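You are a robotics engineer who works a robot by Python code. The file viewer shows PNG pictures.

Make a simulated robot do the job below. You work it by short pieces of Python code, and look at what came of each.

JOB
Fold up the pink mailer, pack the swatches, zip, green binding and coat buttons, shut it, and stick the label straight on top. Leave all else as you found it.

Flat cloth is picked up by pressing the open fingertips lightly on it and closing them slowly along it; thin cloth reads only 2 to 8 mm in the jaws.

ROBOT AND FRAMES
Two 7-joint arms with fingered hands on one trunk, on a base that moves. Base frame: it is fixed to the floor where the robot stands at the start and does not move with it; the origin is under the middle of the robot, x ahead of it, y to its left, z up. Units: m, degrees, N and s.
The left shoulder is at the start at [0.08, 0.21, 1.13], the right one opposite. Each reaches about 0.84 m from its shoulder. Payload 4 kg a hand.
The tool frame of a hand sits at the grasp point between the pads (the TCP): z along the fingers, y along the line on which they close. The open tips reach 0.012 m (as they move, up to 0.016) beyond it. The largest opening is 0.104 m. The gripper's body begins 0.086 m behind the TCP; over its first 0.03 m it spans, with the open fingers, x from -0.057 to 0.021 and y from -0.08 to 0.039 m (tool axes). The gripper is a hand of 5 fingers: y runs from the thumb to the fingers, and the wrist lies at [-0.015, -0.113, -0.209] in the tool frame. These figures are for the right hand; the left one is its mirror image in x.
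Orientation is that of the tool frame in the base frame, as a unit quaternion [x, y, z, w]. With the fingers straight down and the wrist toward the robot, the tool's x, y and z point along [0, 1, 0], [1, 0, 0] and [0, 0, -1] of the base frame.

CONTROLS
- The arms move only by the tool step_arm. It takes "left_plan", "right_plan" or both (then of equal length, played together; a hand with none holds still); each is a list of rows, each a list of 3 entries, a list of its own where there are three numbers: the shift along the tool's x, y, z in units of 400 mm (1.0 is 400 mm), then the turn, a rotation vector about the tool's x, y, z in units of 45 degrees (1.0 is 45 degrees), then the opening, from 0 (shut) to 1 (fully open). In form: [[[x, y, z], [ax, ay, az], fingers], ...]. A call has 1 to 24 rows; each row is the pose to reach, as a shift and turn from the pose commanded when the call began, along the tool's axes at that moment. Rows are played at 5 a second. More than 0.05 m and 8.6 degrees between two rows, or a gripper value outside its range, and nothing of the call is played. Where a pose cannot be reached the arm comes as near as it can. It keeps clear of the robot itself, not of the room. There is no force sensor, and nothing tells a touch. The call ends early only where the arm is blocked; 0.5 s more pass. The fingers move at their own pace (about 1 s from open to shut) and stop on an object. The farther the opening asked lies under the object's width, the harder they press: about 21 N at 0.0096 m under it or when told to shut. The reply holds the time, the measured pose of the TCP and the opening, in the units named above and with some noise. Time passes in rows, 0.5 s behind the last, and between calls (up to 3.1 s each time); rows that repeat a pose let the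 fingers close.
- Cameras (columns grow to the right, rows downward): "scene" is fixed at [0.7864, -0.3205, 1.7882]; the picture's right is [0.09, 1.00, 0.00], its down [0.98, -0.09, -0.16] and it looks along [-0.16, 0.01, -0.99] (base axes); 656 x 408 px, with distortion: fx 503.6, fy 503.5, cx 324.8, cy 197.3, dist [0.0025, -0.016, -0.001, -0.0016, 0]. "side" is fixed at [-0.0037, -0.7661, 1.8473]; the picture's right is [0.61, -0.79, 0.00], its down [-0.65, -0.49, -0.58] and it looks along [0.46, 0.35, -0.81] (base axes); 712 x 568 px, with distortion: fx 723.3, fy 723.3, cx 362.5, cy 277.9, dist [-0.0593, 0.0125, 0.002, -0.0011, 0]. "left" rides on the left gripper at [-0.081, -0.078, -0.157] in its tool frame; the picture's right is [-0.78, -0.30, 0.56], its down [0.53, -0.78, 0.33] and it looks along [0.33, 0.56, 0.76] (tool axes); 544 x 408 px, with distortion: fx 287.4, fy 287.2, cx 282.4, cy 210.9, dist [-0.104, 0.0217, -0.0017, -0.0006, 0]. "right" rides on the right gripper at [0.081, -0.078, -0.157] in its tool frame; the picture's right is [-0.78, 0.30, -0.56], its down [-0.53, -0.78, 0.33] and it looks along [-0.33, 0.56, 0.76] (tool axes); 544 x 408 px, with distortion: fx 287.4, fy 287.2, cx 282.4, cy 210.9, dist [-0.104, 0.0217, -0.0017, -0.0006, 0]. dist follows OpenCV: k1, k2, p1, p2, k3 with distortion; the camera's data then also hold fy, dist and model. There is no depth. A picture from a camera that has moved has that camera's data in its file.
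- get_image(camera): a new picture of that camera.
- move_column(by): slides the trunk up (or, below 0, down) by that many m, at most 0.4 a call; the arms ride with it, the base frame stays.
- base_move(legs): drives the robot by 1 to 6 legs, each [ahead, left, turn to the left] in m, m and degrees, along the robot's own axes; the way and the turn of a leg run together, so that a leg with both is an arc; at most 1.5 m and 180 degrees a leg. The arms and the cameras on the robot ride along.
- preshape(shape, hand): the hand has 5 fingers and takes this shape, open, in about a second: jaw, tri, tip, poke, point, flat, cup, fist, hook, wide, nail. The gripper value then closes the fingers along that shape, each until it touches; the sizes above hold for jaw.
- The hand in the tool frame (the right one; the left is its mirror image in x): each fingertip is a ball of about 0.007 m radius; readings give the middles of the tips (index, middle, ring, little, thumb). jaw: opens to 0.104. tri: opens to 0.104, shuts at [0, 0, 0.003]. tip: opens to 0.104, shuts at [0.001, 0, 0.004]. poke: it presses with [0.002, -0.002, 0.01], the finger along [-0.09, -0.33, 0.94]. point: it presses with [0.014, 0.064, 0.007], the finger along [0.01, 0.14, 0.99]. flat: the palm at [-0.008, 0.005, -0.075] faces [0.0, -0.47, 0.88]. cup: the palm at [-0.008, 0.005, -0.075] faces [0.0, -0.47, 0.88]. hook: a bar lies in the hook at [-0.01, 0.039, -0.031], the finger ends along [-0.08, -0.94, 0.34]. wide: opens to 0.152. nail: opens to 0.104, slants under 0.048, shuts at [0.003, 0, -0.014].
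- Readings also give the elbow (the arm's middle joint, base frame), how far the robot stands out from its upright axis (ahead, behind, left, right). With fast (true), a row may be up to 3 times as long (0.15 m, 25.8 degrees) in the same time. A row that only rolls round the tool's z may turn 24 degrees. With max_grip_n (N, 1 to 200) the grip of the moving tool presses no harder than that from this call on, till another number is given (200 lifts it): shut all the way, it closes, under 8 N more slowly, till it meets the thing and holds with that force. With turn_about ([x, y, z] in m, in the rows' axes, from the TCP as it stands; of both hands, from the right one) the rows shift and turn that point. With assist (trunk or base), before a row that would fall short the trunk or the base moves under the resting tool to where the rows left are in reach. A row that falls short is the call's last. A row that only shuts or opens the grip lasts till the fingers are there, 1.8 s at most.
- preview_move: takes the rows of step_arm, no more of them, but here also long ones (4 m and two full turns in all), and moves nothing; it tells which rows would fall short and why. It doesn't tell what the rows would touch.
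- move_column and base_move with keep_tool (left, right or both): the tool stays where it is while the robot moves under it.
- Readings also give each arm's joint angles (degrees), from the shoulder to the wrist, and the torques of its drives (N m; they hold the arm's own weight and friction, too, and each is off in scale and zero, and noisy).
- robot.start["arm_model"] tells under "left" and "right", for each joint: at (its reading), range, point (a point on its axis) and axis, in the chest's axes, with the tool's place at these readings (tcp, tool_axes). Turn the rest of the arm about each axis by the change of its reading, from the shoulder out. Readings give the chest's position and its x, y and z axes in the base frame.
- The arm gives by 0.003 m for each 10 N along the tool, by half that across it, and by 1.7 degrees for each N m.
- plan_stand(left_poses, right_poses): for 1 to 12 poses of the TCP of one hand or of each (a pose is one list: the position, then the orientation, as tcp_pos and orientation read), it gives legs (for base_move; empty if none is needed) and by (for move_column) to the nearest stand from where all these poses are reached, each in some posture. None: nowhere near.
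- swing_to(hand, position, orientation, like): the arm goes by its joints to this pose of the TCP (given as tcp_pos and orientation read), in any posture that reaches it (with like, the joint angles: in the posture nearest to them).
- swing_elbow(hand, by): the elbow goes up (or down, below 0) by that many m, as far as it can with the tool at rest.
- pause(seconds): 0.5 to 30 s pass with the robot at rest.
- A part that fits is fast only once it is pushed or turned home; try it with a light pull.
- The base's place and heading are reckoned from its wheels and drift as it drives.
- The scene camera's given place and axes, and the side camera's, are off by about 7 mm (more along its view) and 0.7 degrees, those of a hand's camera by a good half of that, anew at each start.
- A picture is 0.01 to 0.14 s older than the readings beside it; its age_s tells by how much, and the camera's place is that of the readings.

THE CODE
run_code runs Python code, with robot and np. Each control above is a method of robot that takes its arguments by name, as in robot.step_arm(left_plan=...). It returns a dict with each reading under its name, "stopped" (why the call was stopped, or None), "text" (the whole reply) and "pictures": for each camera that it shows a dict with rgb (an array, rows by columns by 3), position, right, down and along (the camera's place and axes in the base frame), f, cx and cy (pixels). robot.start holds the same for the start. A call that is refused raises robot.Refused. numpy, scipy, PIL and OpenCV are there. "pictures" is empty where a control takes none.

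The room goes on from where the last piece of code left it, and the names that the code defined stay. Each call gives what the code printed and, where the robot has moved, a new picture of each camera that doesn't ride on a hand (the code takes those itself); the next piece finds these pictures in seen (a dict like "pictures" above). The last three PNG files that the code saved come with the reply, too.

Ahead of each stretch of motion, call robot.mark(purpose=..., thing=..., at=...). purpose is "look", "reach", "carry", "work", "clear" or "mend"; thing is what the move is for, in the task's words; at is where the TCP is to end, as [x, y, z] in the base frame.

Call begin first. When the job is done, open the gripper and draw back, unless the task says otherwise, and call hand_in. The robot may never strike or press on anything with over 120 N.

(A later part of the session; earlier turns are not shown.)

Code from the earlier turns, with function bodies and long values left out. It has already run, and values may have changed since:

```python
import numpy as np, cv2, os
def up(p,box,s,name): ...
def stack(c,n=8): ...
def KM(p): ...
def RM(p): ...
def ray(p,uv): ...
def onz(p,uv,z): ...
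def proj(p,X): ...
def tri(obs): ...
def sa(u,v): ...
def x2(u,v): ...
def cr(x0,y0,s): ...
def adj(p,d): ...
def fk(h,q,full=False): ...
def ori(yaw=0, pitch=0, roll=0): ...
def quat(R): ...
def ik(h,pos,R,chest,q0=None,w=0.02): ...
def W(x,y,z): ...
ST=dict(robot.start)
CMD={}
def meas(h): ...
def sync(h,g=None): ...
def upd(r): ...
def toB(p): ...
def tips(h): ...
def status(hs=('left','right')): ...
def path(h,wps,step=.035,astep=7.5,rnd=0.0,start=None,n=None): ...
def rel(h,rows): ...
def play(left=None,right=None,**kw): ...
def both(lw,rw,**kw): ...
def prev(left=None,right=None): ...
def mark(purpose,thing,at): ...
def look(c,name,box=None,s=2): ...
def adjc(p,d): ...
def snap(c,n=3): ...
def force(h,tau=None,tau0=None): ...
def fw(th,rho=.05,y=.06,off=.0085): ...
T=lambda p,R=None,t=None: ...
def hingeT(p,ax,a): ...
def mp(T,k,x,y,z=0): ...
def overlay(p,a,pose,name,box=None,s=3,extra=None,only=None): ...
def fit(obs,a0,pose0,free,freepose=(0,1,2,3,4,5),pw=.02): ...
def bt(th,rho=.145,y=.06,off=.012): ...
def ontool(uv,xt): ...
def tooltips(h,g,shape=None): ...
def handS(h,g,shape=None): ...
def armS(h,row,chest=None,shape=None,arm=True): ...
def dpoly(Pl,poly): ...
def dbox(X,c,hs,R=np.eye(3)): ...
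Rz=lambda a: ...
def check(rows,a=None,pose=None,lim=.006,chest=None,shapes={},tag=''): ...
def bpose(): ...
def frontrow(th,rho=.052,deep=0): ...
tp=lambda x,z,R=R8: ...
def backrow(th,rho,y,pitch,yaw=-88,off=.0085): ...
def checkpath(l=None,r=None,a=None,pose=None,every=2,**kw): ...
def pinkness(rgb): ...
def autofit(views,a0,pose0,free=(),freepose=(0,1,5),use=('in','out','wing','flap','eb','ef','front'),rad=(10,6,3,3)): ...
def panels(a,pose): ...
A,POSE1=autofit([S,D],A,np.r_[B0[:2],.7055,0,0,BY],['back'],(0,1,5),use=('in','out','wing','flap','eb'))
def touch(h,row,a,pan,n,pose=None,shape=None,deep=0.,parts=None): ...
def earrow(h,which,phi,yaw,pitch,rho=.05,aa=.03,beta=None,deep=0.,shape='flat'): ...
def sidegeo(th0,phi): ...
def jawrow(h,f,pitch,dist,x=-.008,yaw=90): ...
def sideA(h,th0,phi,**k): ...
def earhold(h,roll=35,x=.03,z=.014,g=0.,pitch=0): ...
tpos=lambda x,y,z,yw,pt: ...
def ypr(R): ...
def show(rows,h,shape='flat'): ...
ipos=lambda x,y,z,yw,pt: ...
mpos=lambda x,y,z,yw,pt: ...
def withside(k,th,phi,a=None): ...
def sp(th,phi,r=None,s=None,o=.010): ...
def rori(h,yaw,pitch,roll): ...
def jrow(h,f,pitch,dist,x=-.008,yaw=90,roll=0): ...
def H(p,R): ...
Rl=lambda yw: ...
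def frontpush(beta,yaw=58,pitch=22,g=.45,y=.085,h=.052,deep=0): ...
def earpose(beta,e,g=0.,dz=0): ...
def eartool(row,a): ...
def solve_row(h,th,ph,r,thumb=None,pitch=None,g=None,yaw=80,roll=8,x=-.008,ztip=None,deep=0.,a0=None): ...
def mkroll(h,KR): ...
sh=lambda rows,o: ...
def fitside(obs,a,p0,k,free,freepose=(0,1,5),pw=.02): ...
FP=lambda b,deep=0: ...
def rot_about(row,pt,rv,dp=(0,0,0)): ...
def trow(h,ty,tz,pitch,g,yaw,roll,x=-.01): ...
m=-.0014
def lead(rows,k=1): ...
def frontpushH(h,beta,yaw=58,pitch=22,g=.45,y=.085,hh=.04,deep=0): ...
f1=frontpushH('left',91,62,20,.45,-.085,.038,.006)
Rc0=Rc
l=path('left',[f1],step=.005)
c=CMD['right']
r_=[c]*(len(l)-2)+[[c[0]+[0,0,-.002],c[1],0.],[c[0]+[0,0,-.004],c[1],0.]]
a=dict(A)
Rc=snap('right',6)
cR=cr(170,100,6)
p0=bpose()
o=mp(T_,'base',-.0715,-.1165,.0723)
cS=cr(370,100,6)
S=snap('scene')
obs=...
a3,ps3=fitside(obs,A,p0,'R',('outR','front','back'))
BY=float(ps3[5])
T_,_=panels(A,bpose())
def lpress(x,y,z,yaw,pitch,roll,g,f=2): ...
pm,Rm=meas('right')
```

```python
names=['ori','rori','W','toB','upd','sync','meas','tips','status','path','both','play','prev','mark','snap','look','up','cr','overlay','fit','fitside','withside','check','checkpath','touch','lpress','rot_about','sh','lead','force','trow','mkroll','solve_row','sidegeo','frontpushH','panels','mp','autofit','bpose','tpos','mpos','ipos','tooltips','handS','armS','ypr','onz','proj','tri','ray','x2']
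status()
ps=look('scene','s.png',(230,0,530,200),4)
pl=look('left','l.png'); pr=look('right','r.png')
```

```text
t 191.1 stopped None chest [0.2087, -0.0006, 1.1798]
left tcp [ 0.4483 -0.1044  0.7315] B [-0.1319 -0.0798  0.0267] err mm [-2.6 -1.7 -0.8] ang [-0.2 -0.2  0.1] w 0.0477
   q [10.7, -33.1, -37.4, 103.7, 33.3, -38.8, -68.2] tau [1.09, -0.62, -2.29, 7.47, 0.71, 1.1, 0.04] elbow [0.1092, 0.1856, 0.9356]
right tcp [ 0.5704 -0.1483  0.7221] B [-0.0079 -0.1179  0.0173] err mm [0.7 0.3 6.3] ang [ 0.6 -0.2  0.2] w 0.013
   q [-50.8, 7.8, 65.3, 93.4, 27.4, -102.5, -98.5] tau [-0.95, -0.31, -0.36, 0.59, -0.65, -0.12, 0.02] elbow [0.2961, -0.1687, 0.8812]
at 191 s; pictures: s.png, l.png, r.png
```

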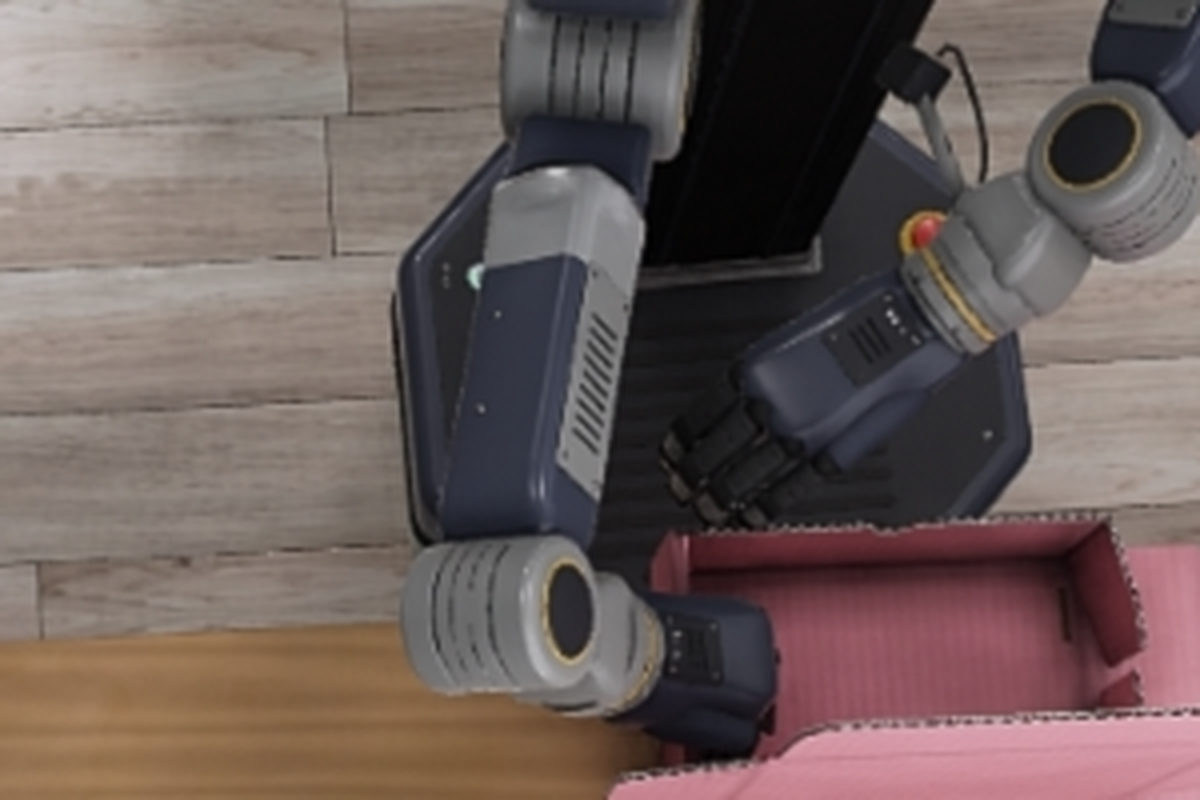

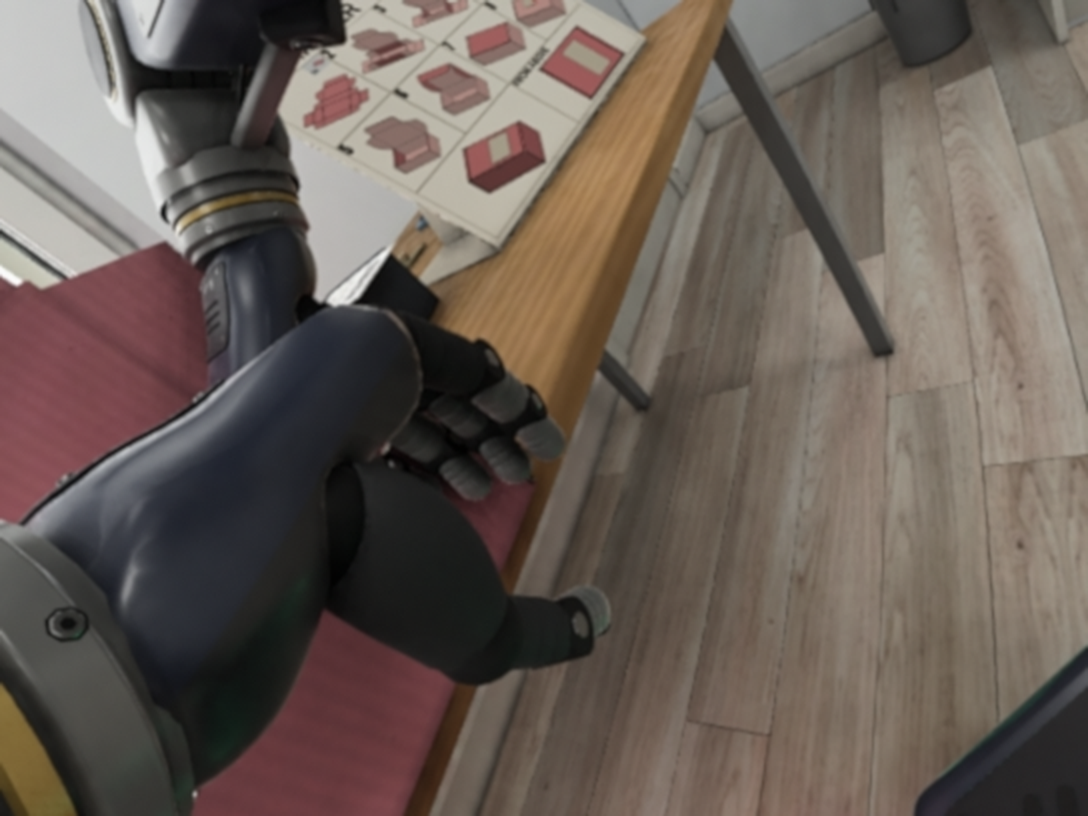

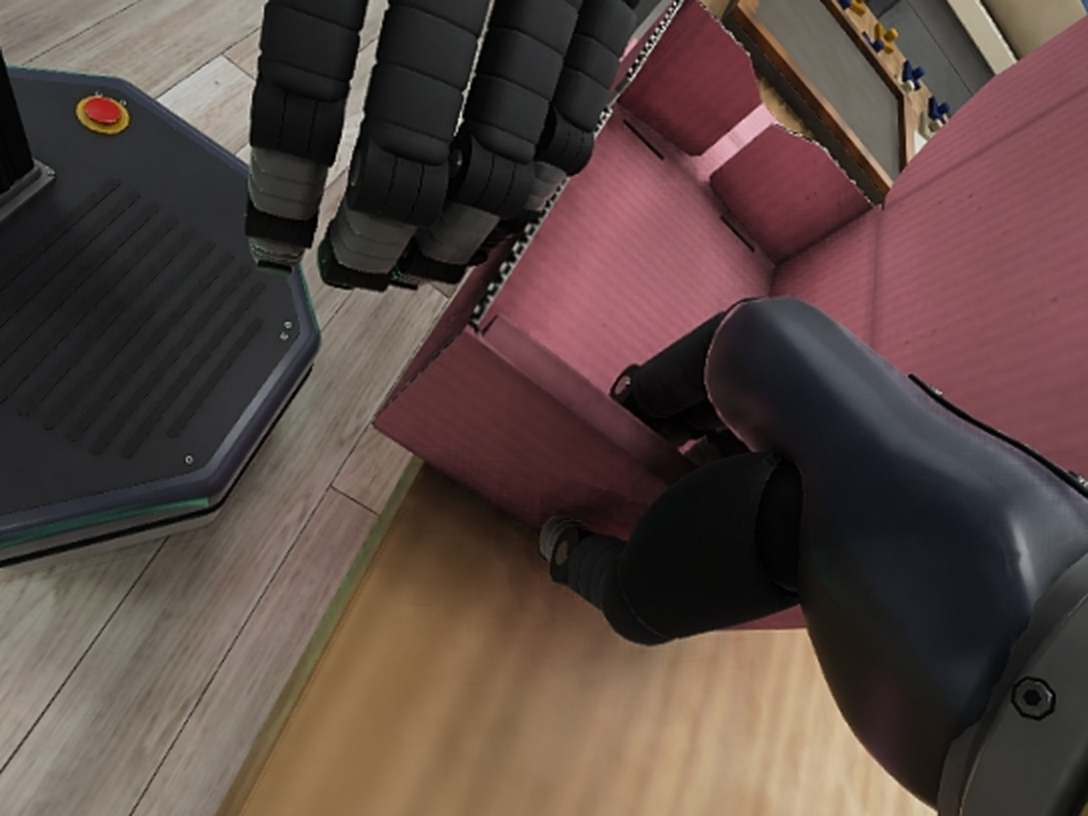

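```python
r0=CMD['right']; pt=meas('right')[0]
rR=rot_about(r0,pt,Rz(BY)@np.array([0,8,0]))
print(ypr(rR[1]), toB(rR[0]))
l0=CMD['left']
hov=lpress(-.057,-.100,.105,88,20,-2,.9)
print(toB(hov[0]))
L=path('left',[(l0[0]+Rz(BY)@np.array([-.012,.01,.03]),None,.5),(W(-.13,-.055,.115),rori('left',72,20,0),.7),hov],rnd=.7,step=.03)
R=path('right',[rR],n=len(L))
print(len(L));checkpath(L,R,A,bpose(),every=1)
check({'left':lpress(-.057,-.109,.081,88,20,-2,.9),'right':rR},A,bpose())
print([toB(t).round(4) for t in tips('right')])
```

```text
[91. -3.  7.] [-0.0094 -0.1182  0.0112]
[-0.0873 -0.0495  0.0873]
6
0 r/table:middleTip+2,indexTip+3,thumbTip+4 | r/base:middleTip-0,indexTip-0,ringTip+3,thumbTip+5 | r/efR:indexTip-5,middleTip+1,thumbTip+3,index+4 | r/ebR:ringTip-3,middleTip-3,littleTip-0 | r/outR:indexTip-2,middleTip-1,thumbTip-0,ringTip-0 | r/ribR:little+4,palm+6 | r/inR:ringTip-8,littleTip-7,middleTip-6,indexTip-6 | hands little-palm 53
1 r/table:middleTip+2,indexTip+3,thumbTip+4,ringTip+6 | r/base:middleTip-1,indexTip-0,ringTip+3,thumbTip+5 | r/efR:indexTip-5,middleTip+1,thumbTip+3,index+4 | r/ebR:ringTip-3,middleTip-2,littleTip-0 | r/outR:indexTip-2,middleTip-1,thumbTip-0,ringTip+0 | r/ribR:little+3,palm+6 | r/inR:ringTip-8,littleTip-7,middleTip-6,indexTip-6 | hands littleTip-palm 55
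2 r/table:middleTip+2,indexTip+3,thumbTip+4,ringTip+5 | r/base:middleTip-1,indexTip+0,ringTip+2,thumbTip+5 | r/efR:indexTip-5,middleTip+1,thumbTip+3,index+4 | r/ebR:ringTip-3,middleTip-2,littleTip-0 | r/outR:indexTip-2,middleTip-1,thumbTip-0,ringTip+0 | r/ribR:little+3,palm+5 | r/inR:ringTip-8,littleTip-7,middleTip-6,indexTip-6 | hands index-forearm 52
3 r/table:middleTip+2,indexTip+3,thumbTip+4,ringTip+4 | r/base:middleTip-1,indexTip+0,ringTip+2,thumbTip+5 | r/efR:indexTip-5,middleTip+0,thumbTip+3,index+4 | r/ebR:ringTip-3,middleTip-2,littleTip-0 | r/outR:indexTip-2,middleTip-1,thumbTip-0,ringTip+0 | r/ribR:little+3,palm+4 | r/inR:ringTip-8,littleTip-7,middleTip-6,indexTip-6 | hands index-forearm 51
4 r/table:middleTip+2,indexTip+3,ringTip+4,thumbTip+4 | r/base:middleTip-1,indexTip+0,ringTip+1,thumbTip+5 | r/efR:indexTip-5,middleTip+0,thumbTip+3,index+4 | r/ebR:ringTip-3,middleTip-2,littleTip-0 | r/outR:indexTip-2,middleTip-1,thumbTip-0,ringTip+0 | r/ribR:little+2,palm+3 | r/inR:ringTip-8,littleTip-7,middleTip-6,indexTip-6 | hands littleTip-palm 41
5 r/table:middleTip+1,ringTip+3,indexTip+3,thumbTip+4 | r/base:middleTip-1,ringTip+0,indexTip+1,thumbTip+5 | r/efR:indexTip-5,middleTip-0,thumbTip+3,index+4 | r/ebR:ringTip-3,middleTip-1,littleTip-0 | r/outR:indexTip-2,middleTip-1,thumbTip-0,ringTip+0 | r/ribR:palm+1,little+2 | r/inR:ringTip-8,littleTip-7,middleTip-6,indexTip-6 | hands littleTip-palm 24
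 l/front:middleTip+0,thumb+6,thumbTip+6 | l/efR:middleTip+3 | l/outR:middleTip+1,ringTip+4 | l/ribR:middleTip-2,ringTip+1 | l/inR:middleTip-0,ringTip+2 | r/table:middleTip+1,ringTip+3,indexTip+3,thumbTip+4 | r/base:middleTip-1,ringTip+0,indexTip+1,thumbTip+5 | r/efR:indexTip-5,middleTip-0,thumbTip+3,index+4 | r/ebR:ringTip-3,middleTip-1,littleTip-0 | r/outR:indexTip-2,middleTip-1,thumbTip-0,ringTip+0 | r/ribR:palm+1,little+2 | r/inR:ringTip-8,littleTip-7,middleTip-6,indexTip-6 | hands littleTip-palm 11
[array([-0.0128, -0.107 ,  0.0136]), array([ 0.0032, -0.1069,  0.0153]), array([ 0.02  , -0.1029,  0.0186]), array([ 0.0343, -0.1066,  0.0301]), array([-0.0093, -0.1252,  0.0174])]
at 191 s; pictures: none, as the robot has not moved
```

```python
rR=rot_about(r0,pt,Rz(BY)@np.array([0,6,0]))
hov=lpress(-.057,-.095,.108,88,20,-2,.9)
L=path('left',[(l0[0]+Rz(BY)@np.array([-.012,.01,.03]),None,.5),(W(-.13,-.05,.115),rori('left',72,20,0),.7),hov],rnd=.7,step=.025)
R=path('right',[rR],n=len(L))
mark('reach','pink mailer: top of the right side wall',hov[0])
play(L,R); status(); print(ST['text'][:300])
pl=look('left','l.png'); pr=look('right','r.png')
```

```text
t 192.8 stopped None chest [0.2098, -0.0008, 1.1789]
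left tcp [ 0.4952 -0.0711  0.7963] B [-0.0866 -0.0443  0.0915] err mm [0.7 0.2 1.2] ang [-0.  -0.1 -0.3] w 0.0958
   q [10.6, -4.7, -32.7, 103.8, 51.0, -79.5, -68.7] tau [-0.23, 2.67, -0.28, 6.49, 1.03, 0.44, 0.0] elbow [0.2465, 0.2132, 0.8833]
right tcp [ 0.5706 -0.1484  0.7218] B [-0.0077 -0.118   0.017 ] err mm [1.6 0.2 5.9] ang [ 0.5 -0.2  0.2] w 0.0132
   q [-44.8, 14.3, 63.7, 88.9, 20.4, -108.4, -99.8] tau [-0.84, 0.39, -0.47, 0.86, -0.49, -0.08, -0.02] elbow [0.3246, -0.1531, 0.8849]
t: 192.8
left_tcp_pos: [0.4952, -0.0711, 0.7963]
left_orientation: [0.985, -0.006, -0.018, 0.173]
left_grip_width: 0.0958
left_shape: jaw
left_fingertips: [[-0.0061, 0.054, 0.0039], [0.0116, 0.0541, 0.0041], [0.0271, 0.054, 0.0], [0.0428, 0.0533, -0.017], [0.0008, -0.0536, 0.0036]]
left_joint angles
at 193 s; pictures: scene, side, l.png, r.png
```

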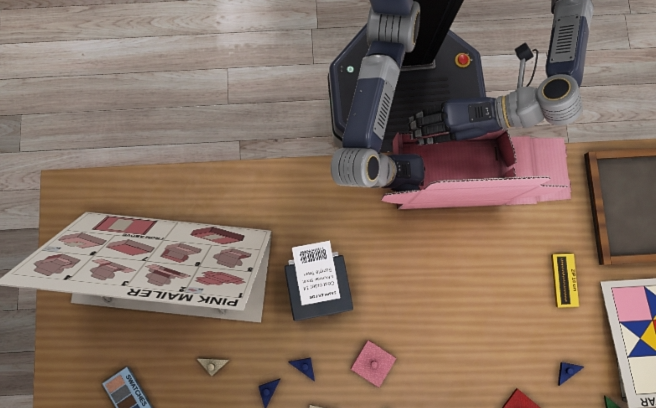

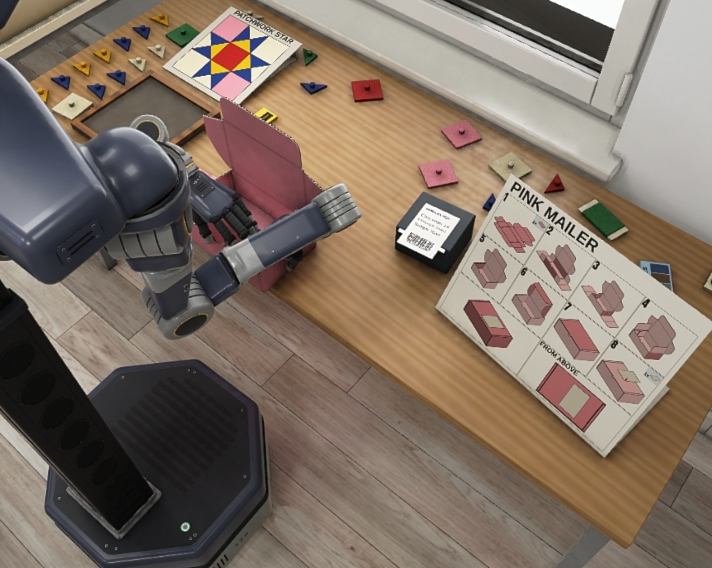

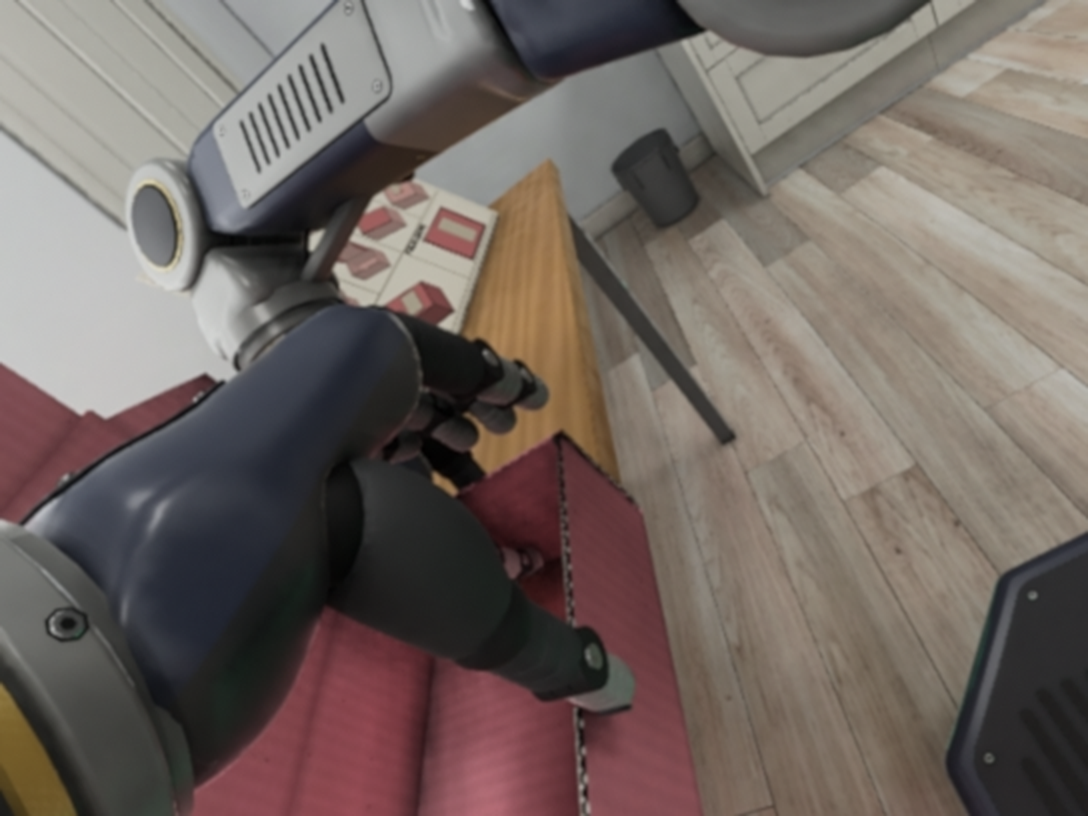

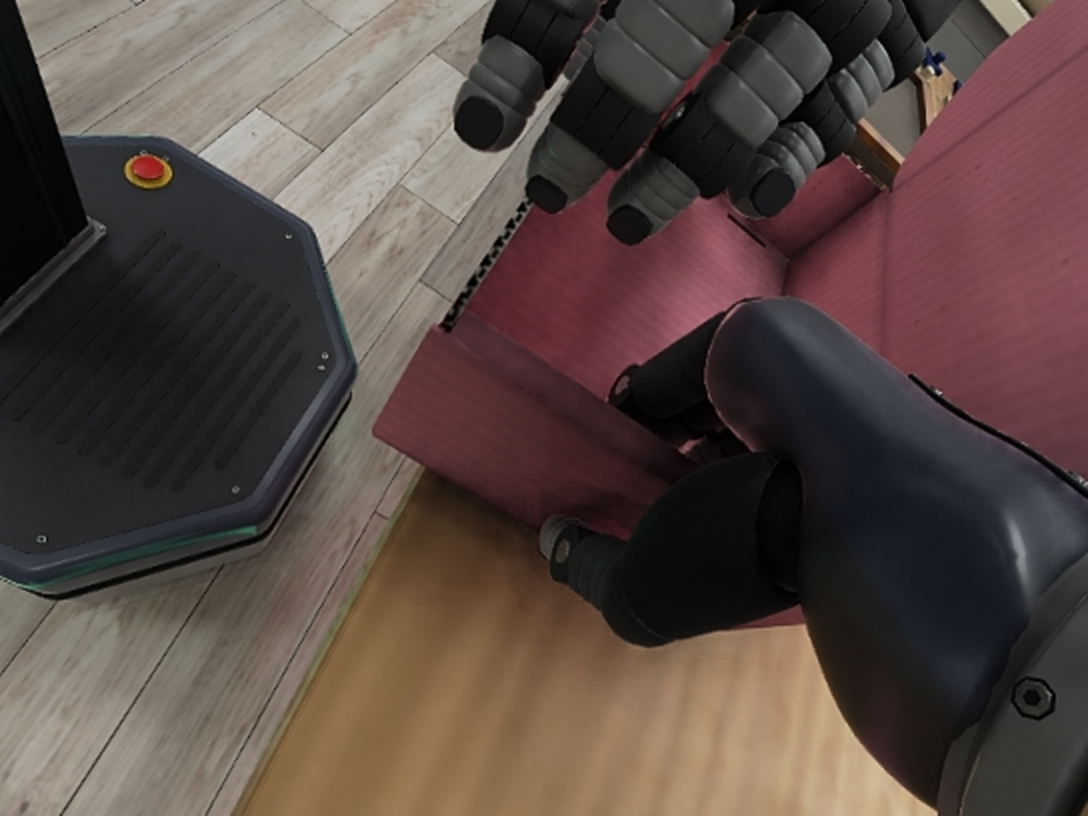

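```python
pl=snap('left',8); pr=snap('right',8)
def gam(p,g=.7):
    q=dict(p); q['rgb']=(255*(p['rgb']/255.)**g).astype(np.uint8); return q
up(gam(pl,.6),(210,200,340,330),7,'l.png')
up(gam(pr,.7),(170,130,370,290),5,'r.png')
overlay(gam(pr,.7),A,bpose(),'r2.png',(170,130,370,290),5,only=('outR','ribR','inR','front','slotR'))
```

```text
at 193 s; pictures: l.png, r.png, r2.png
```

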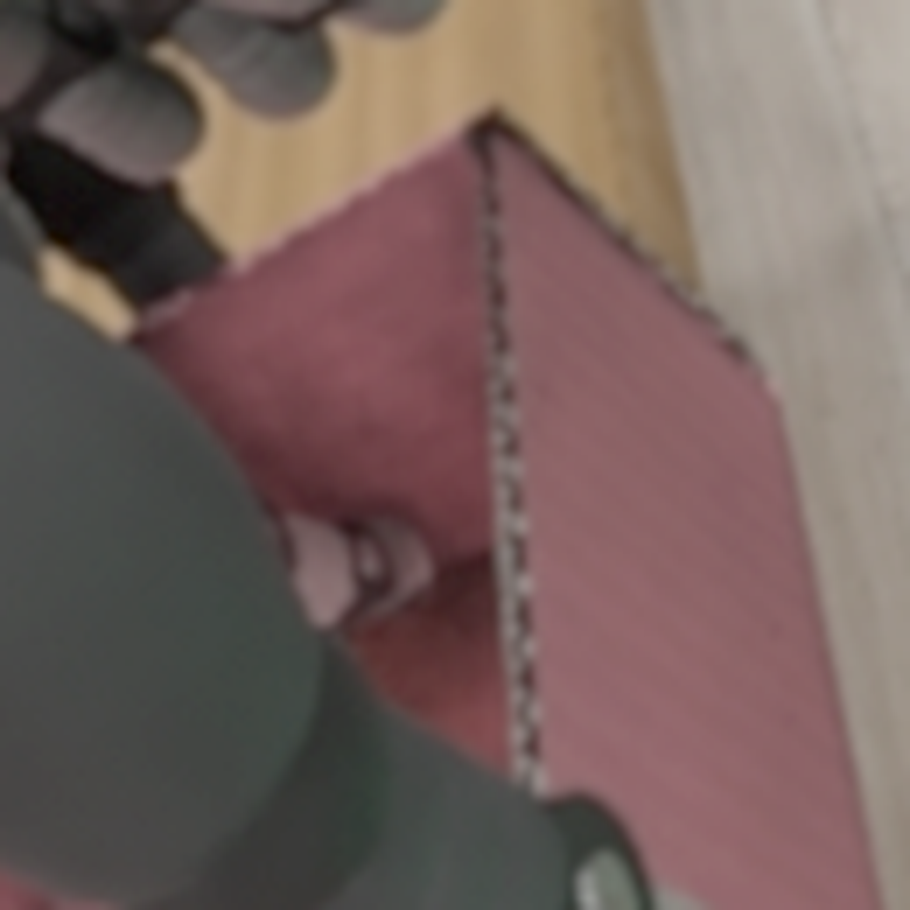

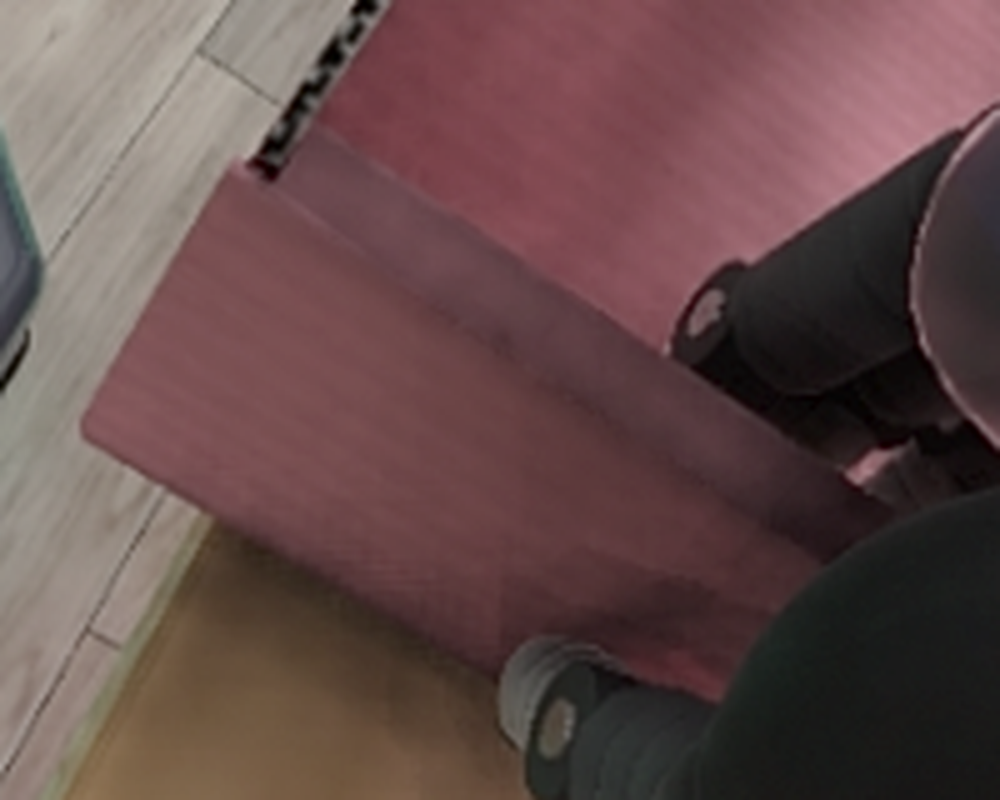

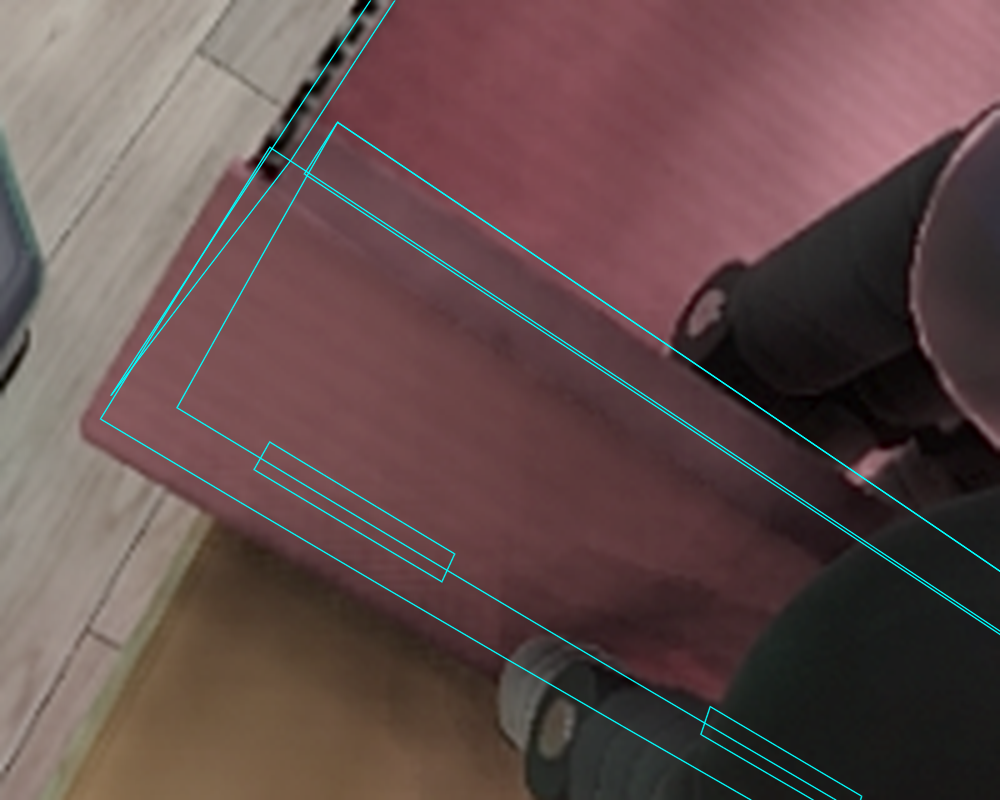

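```python
pr_a=pr; tauL0=list(ST['left_joint torques'])
k1=lpress(-.054,-.1105,.088,88,20,-2,.9); k2=lpress(-.054,-.1105,.071,88,20,-2,.9)
check({'left':k1,'right':CMD['right']},A,bpose());check({'left':k2,'right':CMD['right']},A,bpose())
L=path('left',[k1],step=.014)+path('left',[k2],start=k1,step=.006)
mark('work','pink mailer: press the right inner wall down into its slots',k2[0])
play(L); status(); print('F',force('left',tau0=tauL0))
print([toB(t).round(4) for t in tips('left')]);print([toB(t).round(4) for t in tips('right')])
print([l for l in ST['text'].split('\n') if l.split(':')[0] not in ST])
pl=snap('left',5); pr=snap('right',5)
up(gam(pl,.6),(180,160,380,360),5,'l.png')
up(gam(pr,.7),(170,100,370,290),5,'r.png')
```

```text
l/front:thumb+3,thumbTip+3 | l/ribR:middleTip+5 | r/table:middleTip+2,indexTip+3,ringTip+4,thumbTip+4 | r/base:middleTip-1,indexTip+0,ringTip+1,thumbTip+5 | r/efR:indexTip-5,middleTip+0,thumbTip+3,index+4 | r/ebR:ringTip-3,middleTip-2,littleTip-0 | r/outR:indexTip-2,middleTip-1,thumbTip-0,ringTip+0 | r/ribR:little+2,palm+3 | r/inR:ringTip-8,littleTip-7,middleTip-6,indexTip-6 | hands littleTip-palm 9
 l/front:middleTip-5,thumb+2,thumbTip+2,indexTip+5 | l/efR:middleTip-5,ringTip-1 | l/outR:middleTip-4,ringTip-3,middle+5,indexTip+5 | l/ribR:ringTip-8,middleTip-5,middle+2,ring+3 | l/inR:ringTip-4,middleTip-3,middle+4,ring+5 | r/table:middleTip+2,indexTip+3,ringTip+4,thumbTip+4 | r/base:middleTip-1,indexTip+0,ringTip+1,thumbTip+5 | r/efR:indexTip-5,middleTip+0,thumbTip+3,index+4 | r/ebR:ringTip-3,middleTip-2,littleTip-0 | r/outR:indexTip-2,middleTip-1,thumbTip-0,ringTip+0 | r/ribR:little+2,palm+3 | r/inR:ringTip-8,littleTip-7,middleTip-6,indexTip-6 | hands little-palm 5
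t 194.3 stopped None chest [0.2101, -0.0008, 1.1788]
left tcp [ 0.4985 -0.0888  0.7634] B [-0.0825 -0.0618  0.0586] err mm [ 1.7 -1.9  5.3] ang [-1.5 -0.6  0. ] w 0.0955
   q [9.5, -4.9, -33.7, 96.9, 52.7, -72.6, -73.7] tau [-0.44, 0.62, -0.52, 2.14, -0.62, -0.13, -0.02] elbow [0.2458, 0.2155, 0.88]
right tcp [ 0.5704 -0.1484  0.7216] B [-0.0079 -0.118   0.0168] err mm [1.4 0.2 5.7] ang [ 0.4 -0.3  0.1] w 0.0132
   q [-44.7, 14.3, 63.7, 88.8, 20.2, -108.3, -99.9] tau [-1.07, 0.93, -0.74, 0.79, -0.38, -0.31, 0.06] elbow [0.3246, -0.1531, 0.8849]
F [ 0.39    1.3658 11.9106]
[array([-0.0864, -0.1137,  0.0748]), array([-0.0695, -0.1155,  0.0766]), array([-0.0532, -0.1111,  0.0777]), array([-0.0376, -0.1044,  0.0929]), array([-0.0851, -0.0134,  0.0355])]
[array([-0.0131, -0.1071,  0.0136]), array([ 0.0029, -0.107 ,  0.0136]), array([ 0.02  , -0.103 ,  0.0152]), array([ 0.0354, -0.1066,  0.0252]), array([-0.0093, -0.1253,  0.017 ])]
[]
at 194 s; pictures: scene, side, l.png, r.png
```

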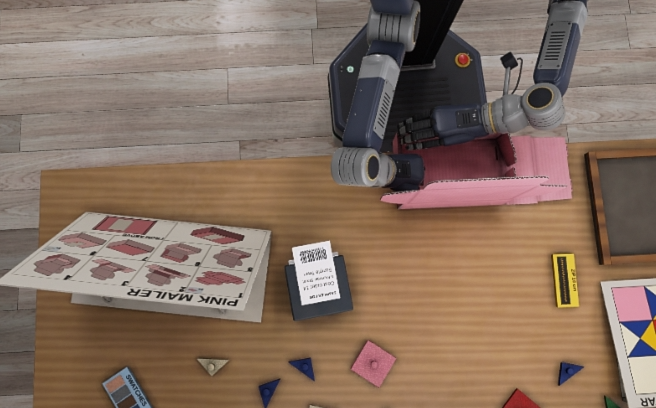

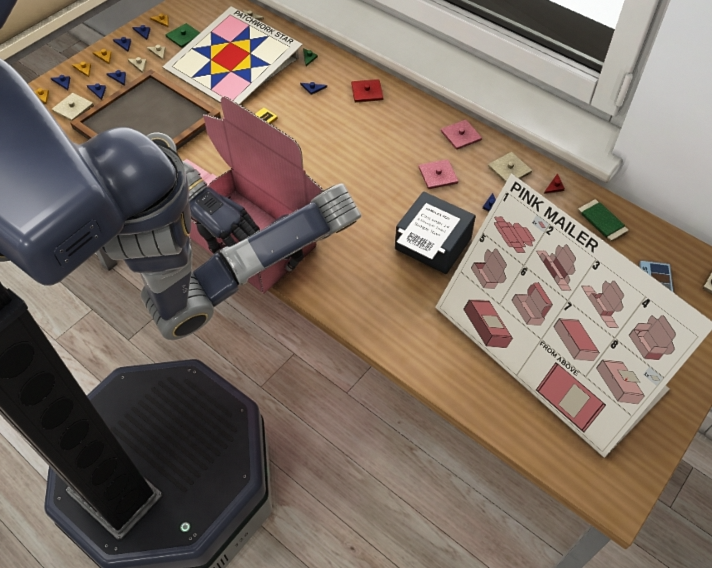

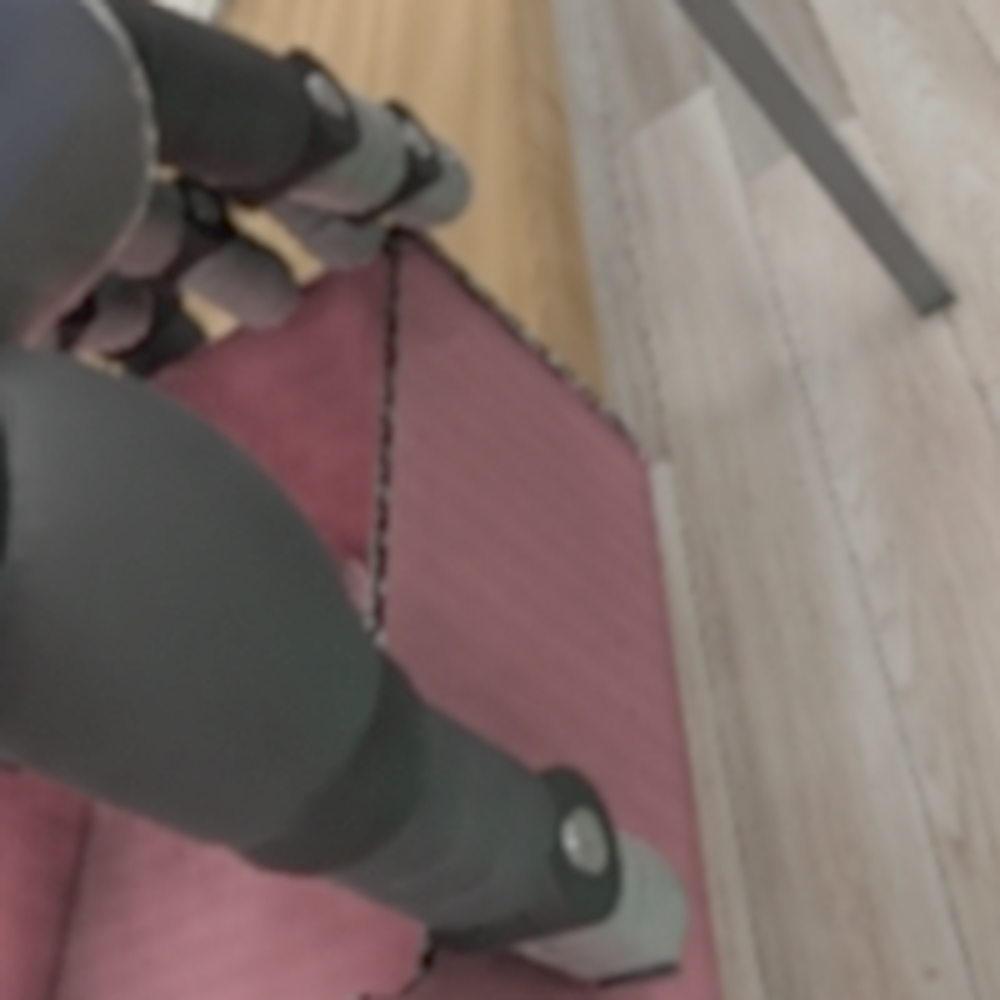

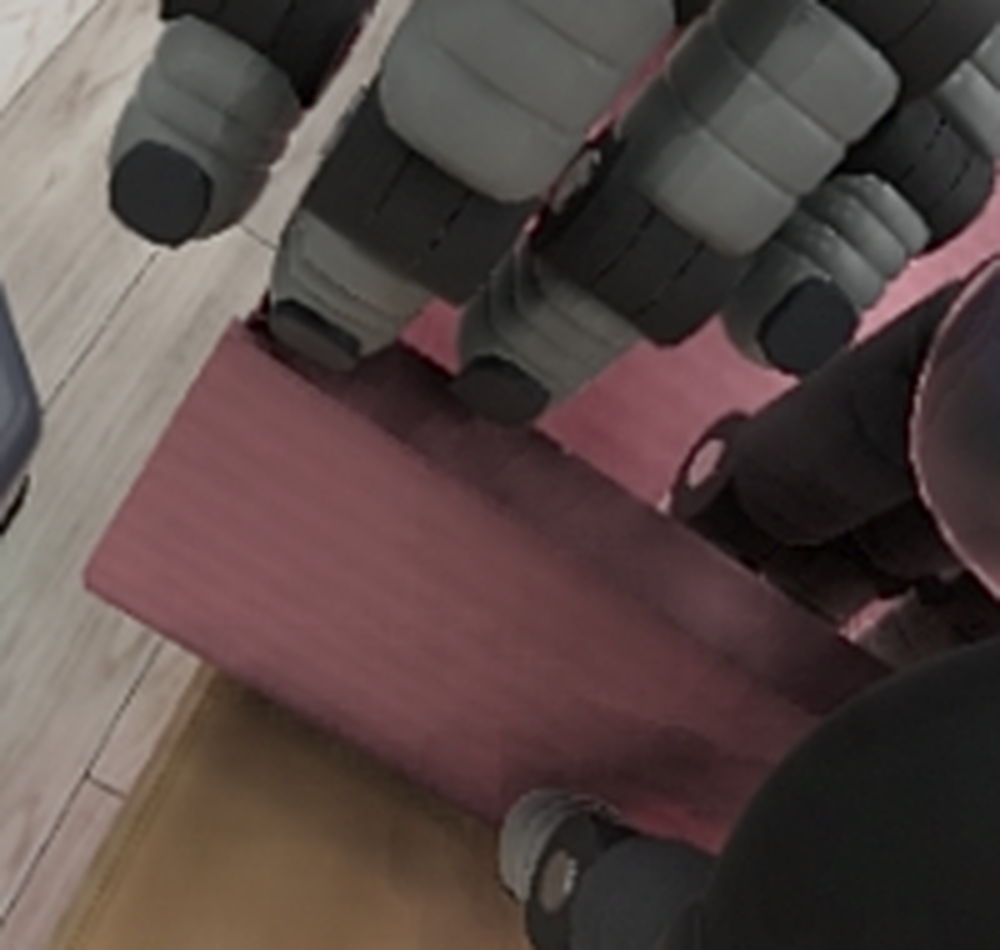

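```python
pr_b=pr
k3=[CMD['left'][0]+np.array([0,0,-.006]),CMD['left'][1],.9]
L=path('left',[k3],n=2)
play(L); print('F',force('left',tau0=tauL0)); print(ST['text'][:40]); pr_c=snap('right',5)
print([toB(t).round(4) for t in tips('left')])
play(right=[CMD['right']]*3,max_grip_n=6)
status(); print('F',force('left',tau0=tauL0))
print([toB(t).round(4) for t in tips('left')]);print([toB(t).round(4) for t in tips('right')])
print([l for l in ST['text'].split('\n') if l.split(':')[0] not in ST])
pl=snap('left',5); pr=snap('right',5)
up(gam(pr_c,.7),(170,100,370,290),5,'r0.png')
up(gam(pr,.7),(170,100,370,290),5,'r.png')
```

```text
F [-0.4913  2.1191 19.7839]
t: 195.2
left_tcp_pos: [0.4989, -0.0883,
[array([-0.0863, -0.1129,  0.0731]), array([-0.0693, -0.1165,  0.0749]), array([-0.0531, -0.1104,  0.076 ]), array([-0.0375, -0.1035,  0.0913]), array([-0.0845, -0.0132,  0.0323])]
t 196.4 stopped None chest [0.2101, -0.0006, 1.1785]
left tcp [ 0.4985 -0.0899  0.7625] B [-0.0825 -0.0629  0.0577] err mm [ 1.7 -3.  10.4] ang [-2.7 -0.9 -0.3] w 0.096
   q [9.7, -5.2, -33.3, 96.2, 54.3, -72.2, -75.7] tau [0.05, 0.26, 0.47, -0.85, -2.87, -0.29, -0.01] elbow [0.2417, 0.2113, 0.8838]
right tcp [ 0.5701 -0.1489  0.7166] B [-0.0082 -0.1185  0.0118] err mm [ 1.1 -0.3  0.7] ang [ 0.3 -0.1  0.1] w 0.014
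   q [-44.9, 14.0, 63.7, 88.1, 20.2, -107.6, -99.9] tau [-0.02, 2.33, -0.52, 3.65, 0.15, -0.34, 0.04] elbow [0.3224, -0.1521, 0.885]
F [-1.2095  0.0781 20.8796]
[array([-0.0867, -0.1144,  0.075 ]), array([-0.0698, -0.1158,  0.0763]), array([-0.0535, -0.112 ,  0.0779]), array([-0.0378, -0.1034,  0.0928]), array([-0.0847, -0.015 ,  0.0336])]
[array([-0.0144, -0.1069,  0.0084]), array([ 0.0018, -0.1064,  0.008 ]), array([ 0.0185, -0.1042,  0.0087]), array([ 0.0356, -0.1048,  0.0196]), array([-0.0083, -0.1279,  0.0115])]
[]
at 196 s; pictures: scene, side, r0.png, r.png
```

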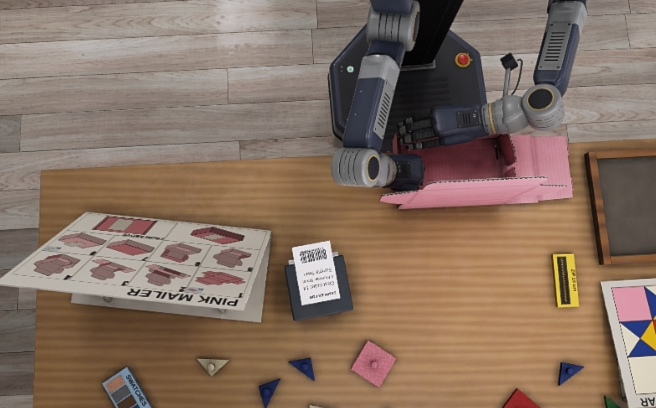

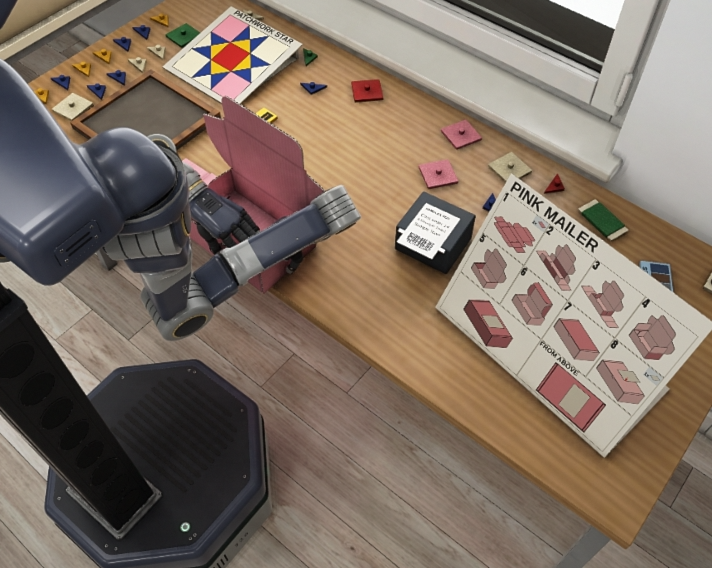

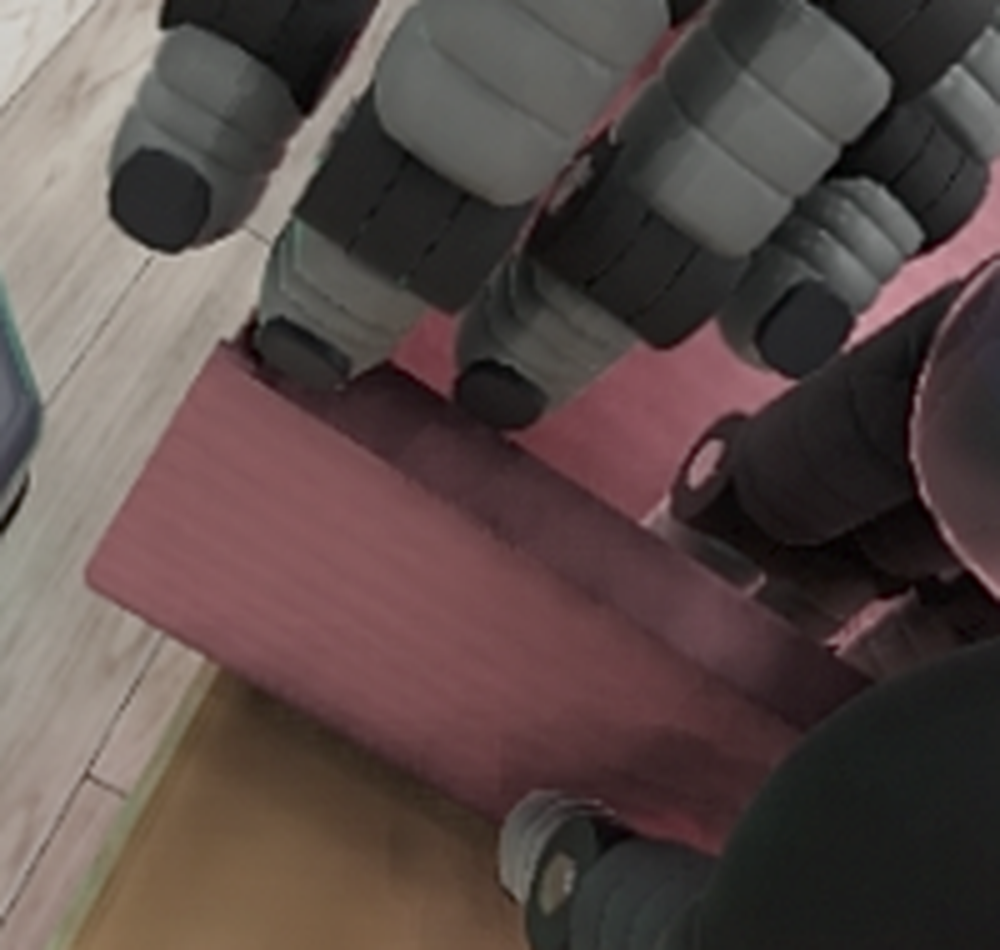

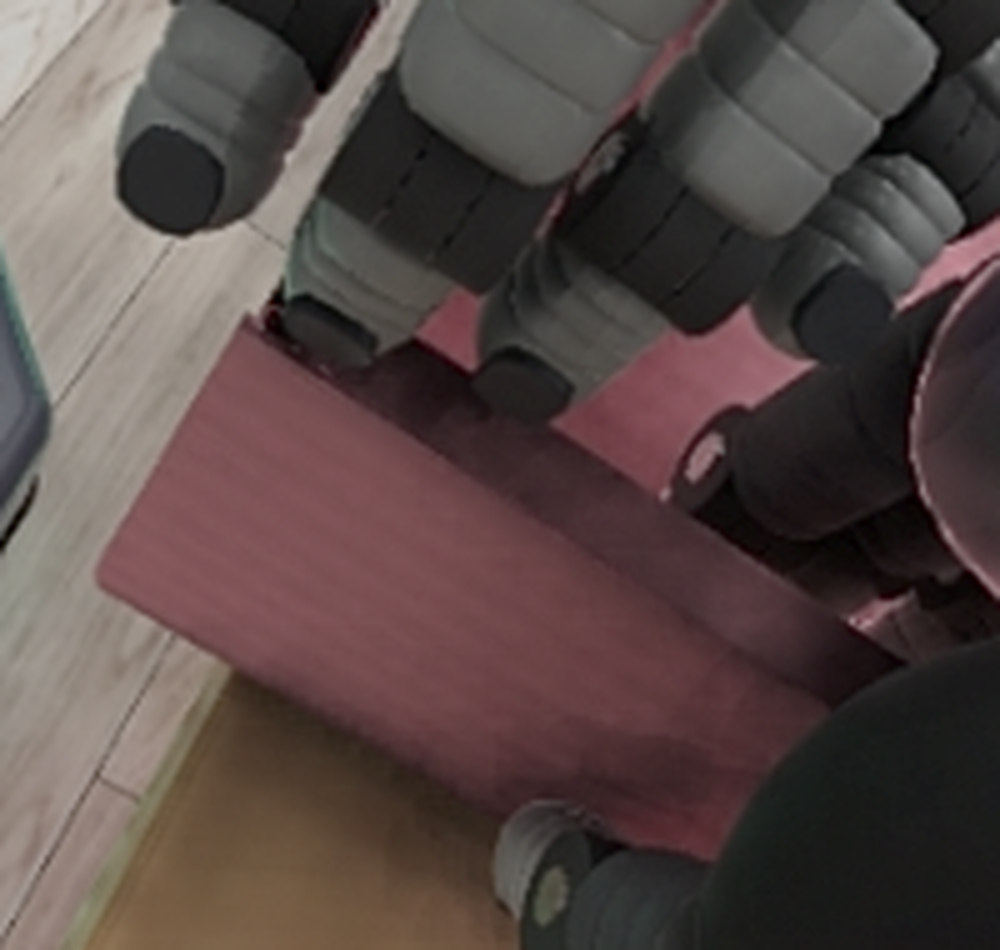

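```python
hov=lpress(-.05,-.085,.112,88,16,-2,.9)
L=path('left',[(CMD['left'][0]+np.array([0,0,.022]),None,None),hov],step=.018,rnd=.5)
checkpath(L,None,A,bpose(),every=1,lim=.002)
mark('work','pink mailer: check that the right tabs hold',hov[0])
play(L,max_grip_n=200)
pl0=snap('left',5)
r0=CMD['right']; th0=r0[0]+r0[1]@tooltips('right',.07)[4]
def opn(g): return [th0-r0[1]@tooltips('right',g)[4],r0[1],g]
R=lead([opn(g) for g in (.09,.12,.16,.2,.24,.24)])
play(right=R,max_grip_n=200); status(['right']);print([toB(t).round(4) for t in tips('right')])
pl=snap('left',6); ps=snap('scene',6)
up(gam(pl0,.6),(200,190,360,350),6,'l0.png');up(gam(pl,.6),(200,190,360,350),6,'l.png');up(gam(ps,.8),(360,110,480,210),8,'s.png')
```

```text
0 l/front:middleTip+0 | l/outR:middleTip-0 | l/ribR:middleTip-3,ringTip+0 | l/inR:middleTip-0 | r/table:middleTip+2 | r/base:middleTip-1,indexTip+0,ringTip+1 | r/efR:indexTip-5,middleTip+0 | r/ebR:ringTip-3,middleTip-2,littleTip-0 | r/outR:indexTip-2,middleTip-1,thumbTip-0,ringTip+0 | r/inR:ringTip-8,littleTip-7,middleTip-6,indexTip-6 | hands littleTip-palm 6
1 r/table:middleTip+2 | r/base:middleTip-1,indexTip+0,ringTip+1 | r/efR:indexTip-5,middleTip+0 | r/ebR:ringTip-3,middleTip-2,littleTip-0 | r/outR:indexTip-2,middleTip-1,thumbTip-0,ringTip+0 | r/inR:ringTip-8,littleTip-7,middleTip-6,indexTip-6 | hands littleTip-palm 10
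2 l/front:thumbTip+1 | r/table:middleTip+2 | r/base:middleTip-1,indexTip+0,ringTip+1 | r/efR:indexTip-5,middleTip+0 | r/ebR:ringTip-3,middleTip-2,littleTip-0 | r/outR:indexTip-2,middleTip-1,thumbTip-0,ringTip+0 | r/inR:ringTip-8,littleTip-7,middleTip-6,indexTip-6 | hands littleTip-palm 18
3 r/table:middleTip+2 | r/base:middleTip-1,indexTip+0,ringTip+1 | r/efR:indexTip-5,middleTip+0 | r/ebR:ringTip-3,middleTip-2,littleTip-0 | r/outR:indexTip-2,middleTip-1,thumbTip-0,ringTip+0 | r/inR:ringTip-8,littleTip-7,middleTip-6,indexTip-6 | hands ringTip-palm 24
t 199.9 stopped None chest [0.2097, -0.0001, 1.1796]
right tcp [ 0.5689 -0.1401  0.7144] B [-0.0098 -0.1098  0.0096] err mm [-0.3 -0.4 -0.9] ang [0.3 0.  0.1] w 0.0243
   q [-46.9, 13.3, 63.5, 88.3, 21.2, -106.5, -98.1] tau [-0.23, 3.59, -1.09, 3.98, 0.35, -0.14, -0.03] elbow [0.3183, -0.1527, 0.8855]
[array([-0.0166, -0.0925,  0.0052]), array([ 0.0005, -0.0915,  0.0062]), array([ 0.0167, -0.0921,  0.0062]), array([ 0.0336, -0.0903,  0.0168]), array([-0.0088, -0.1278,  0.0084])]
at 200 s; pictures: scene, side, l0.png, l.png, s.png
```

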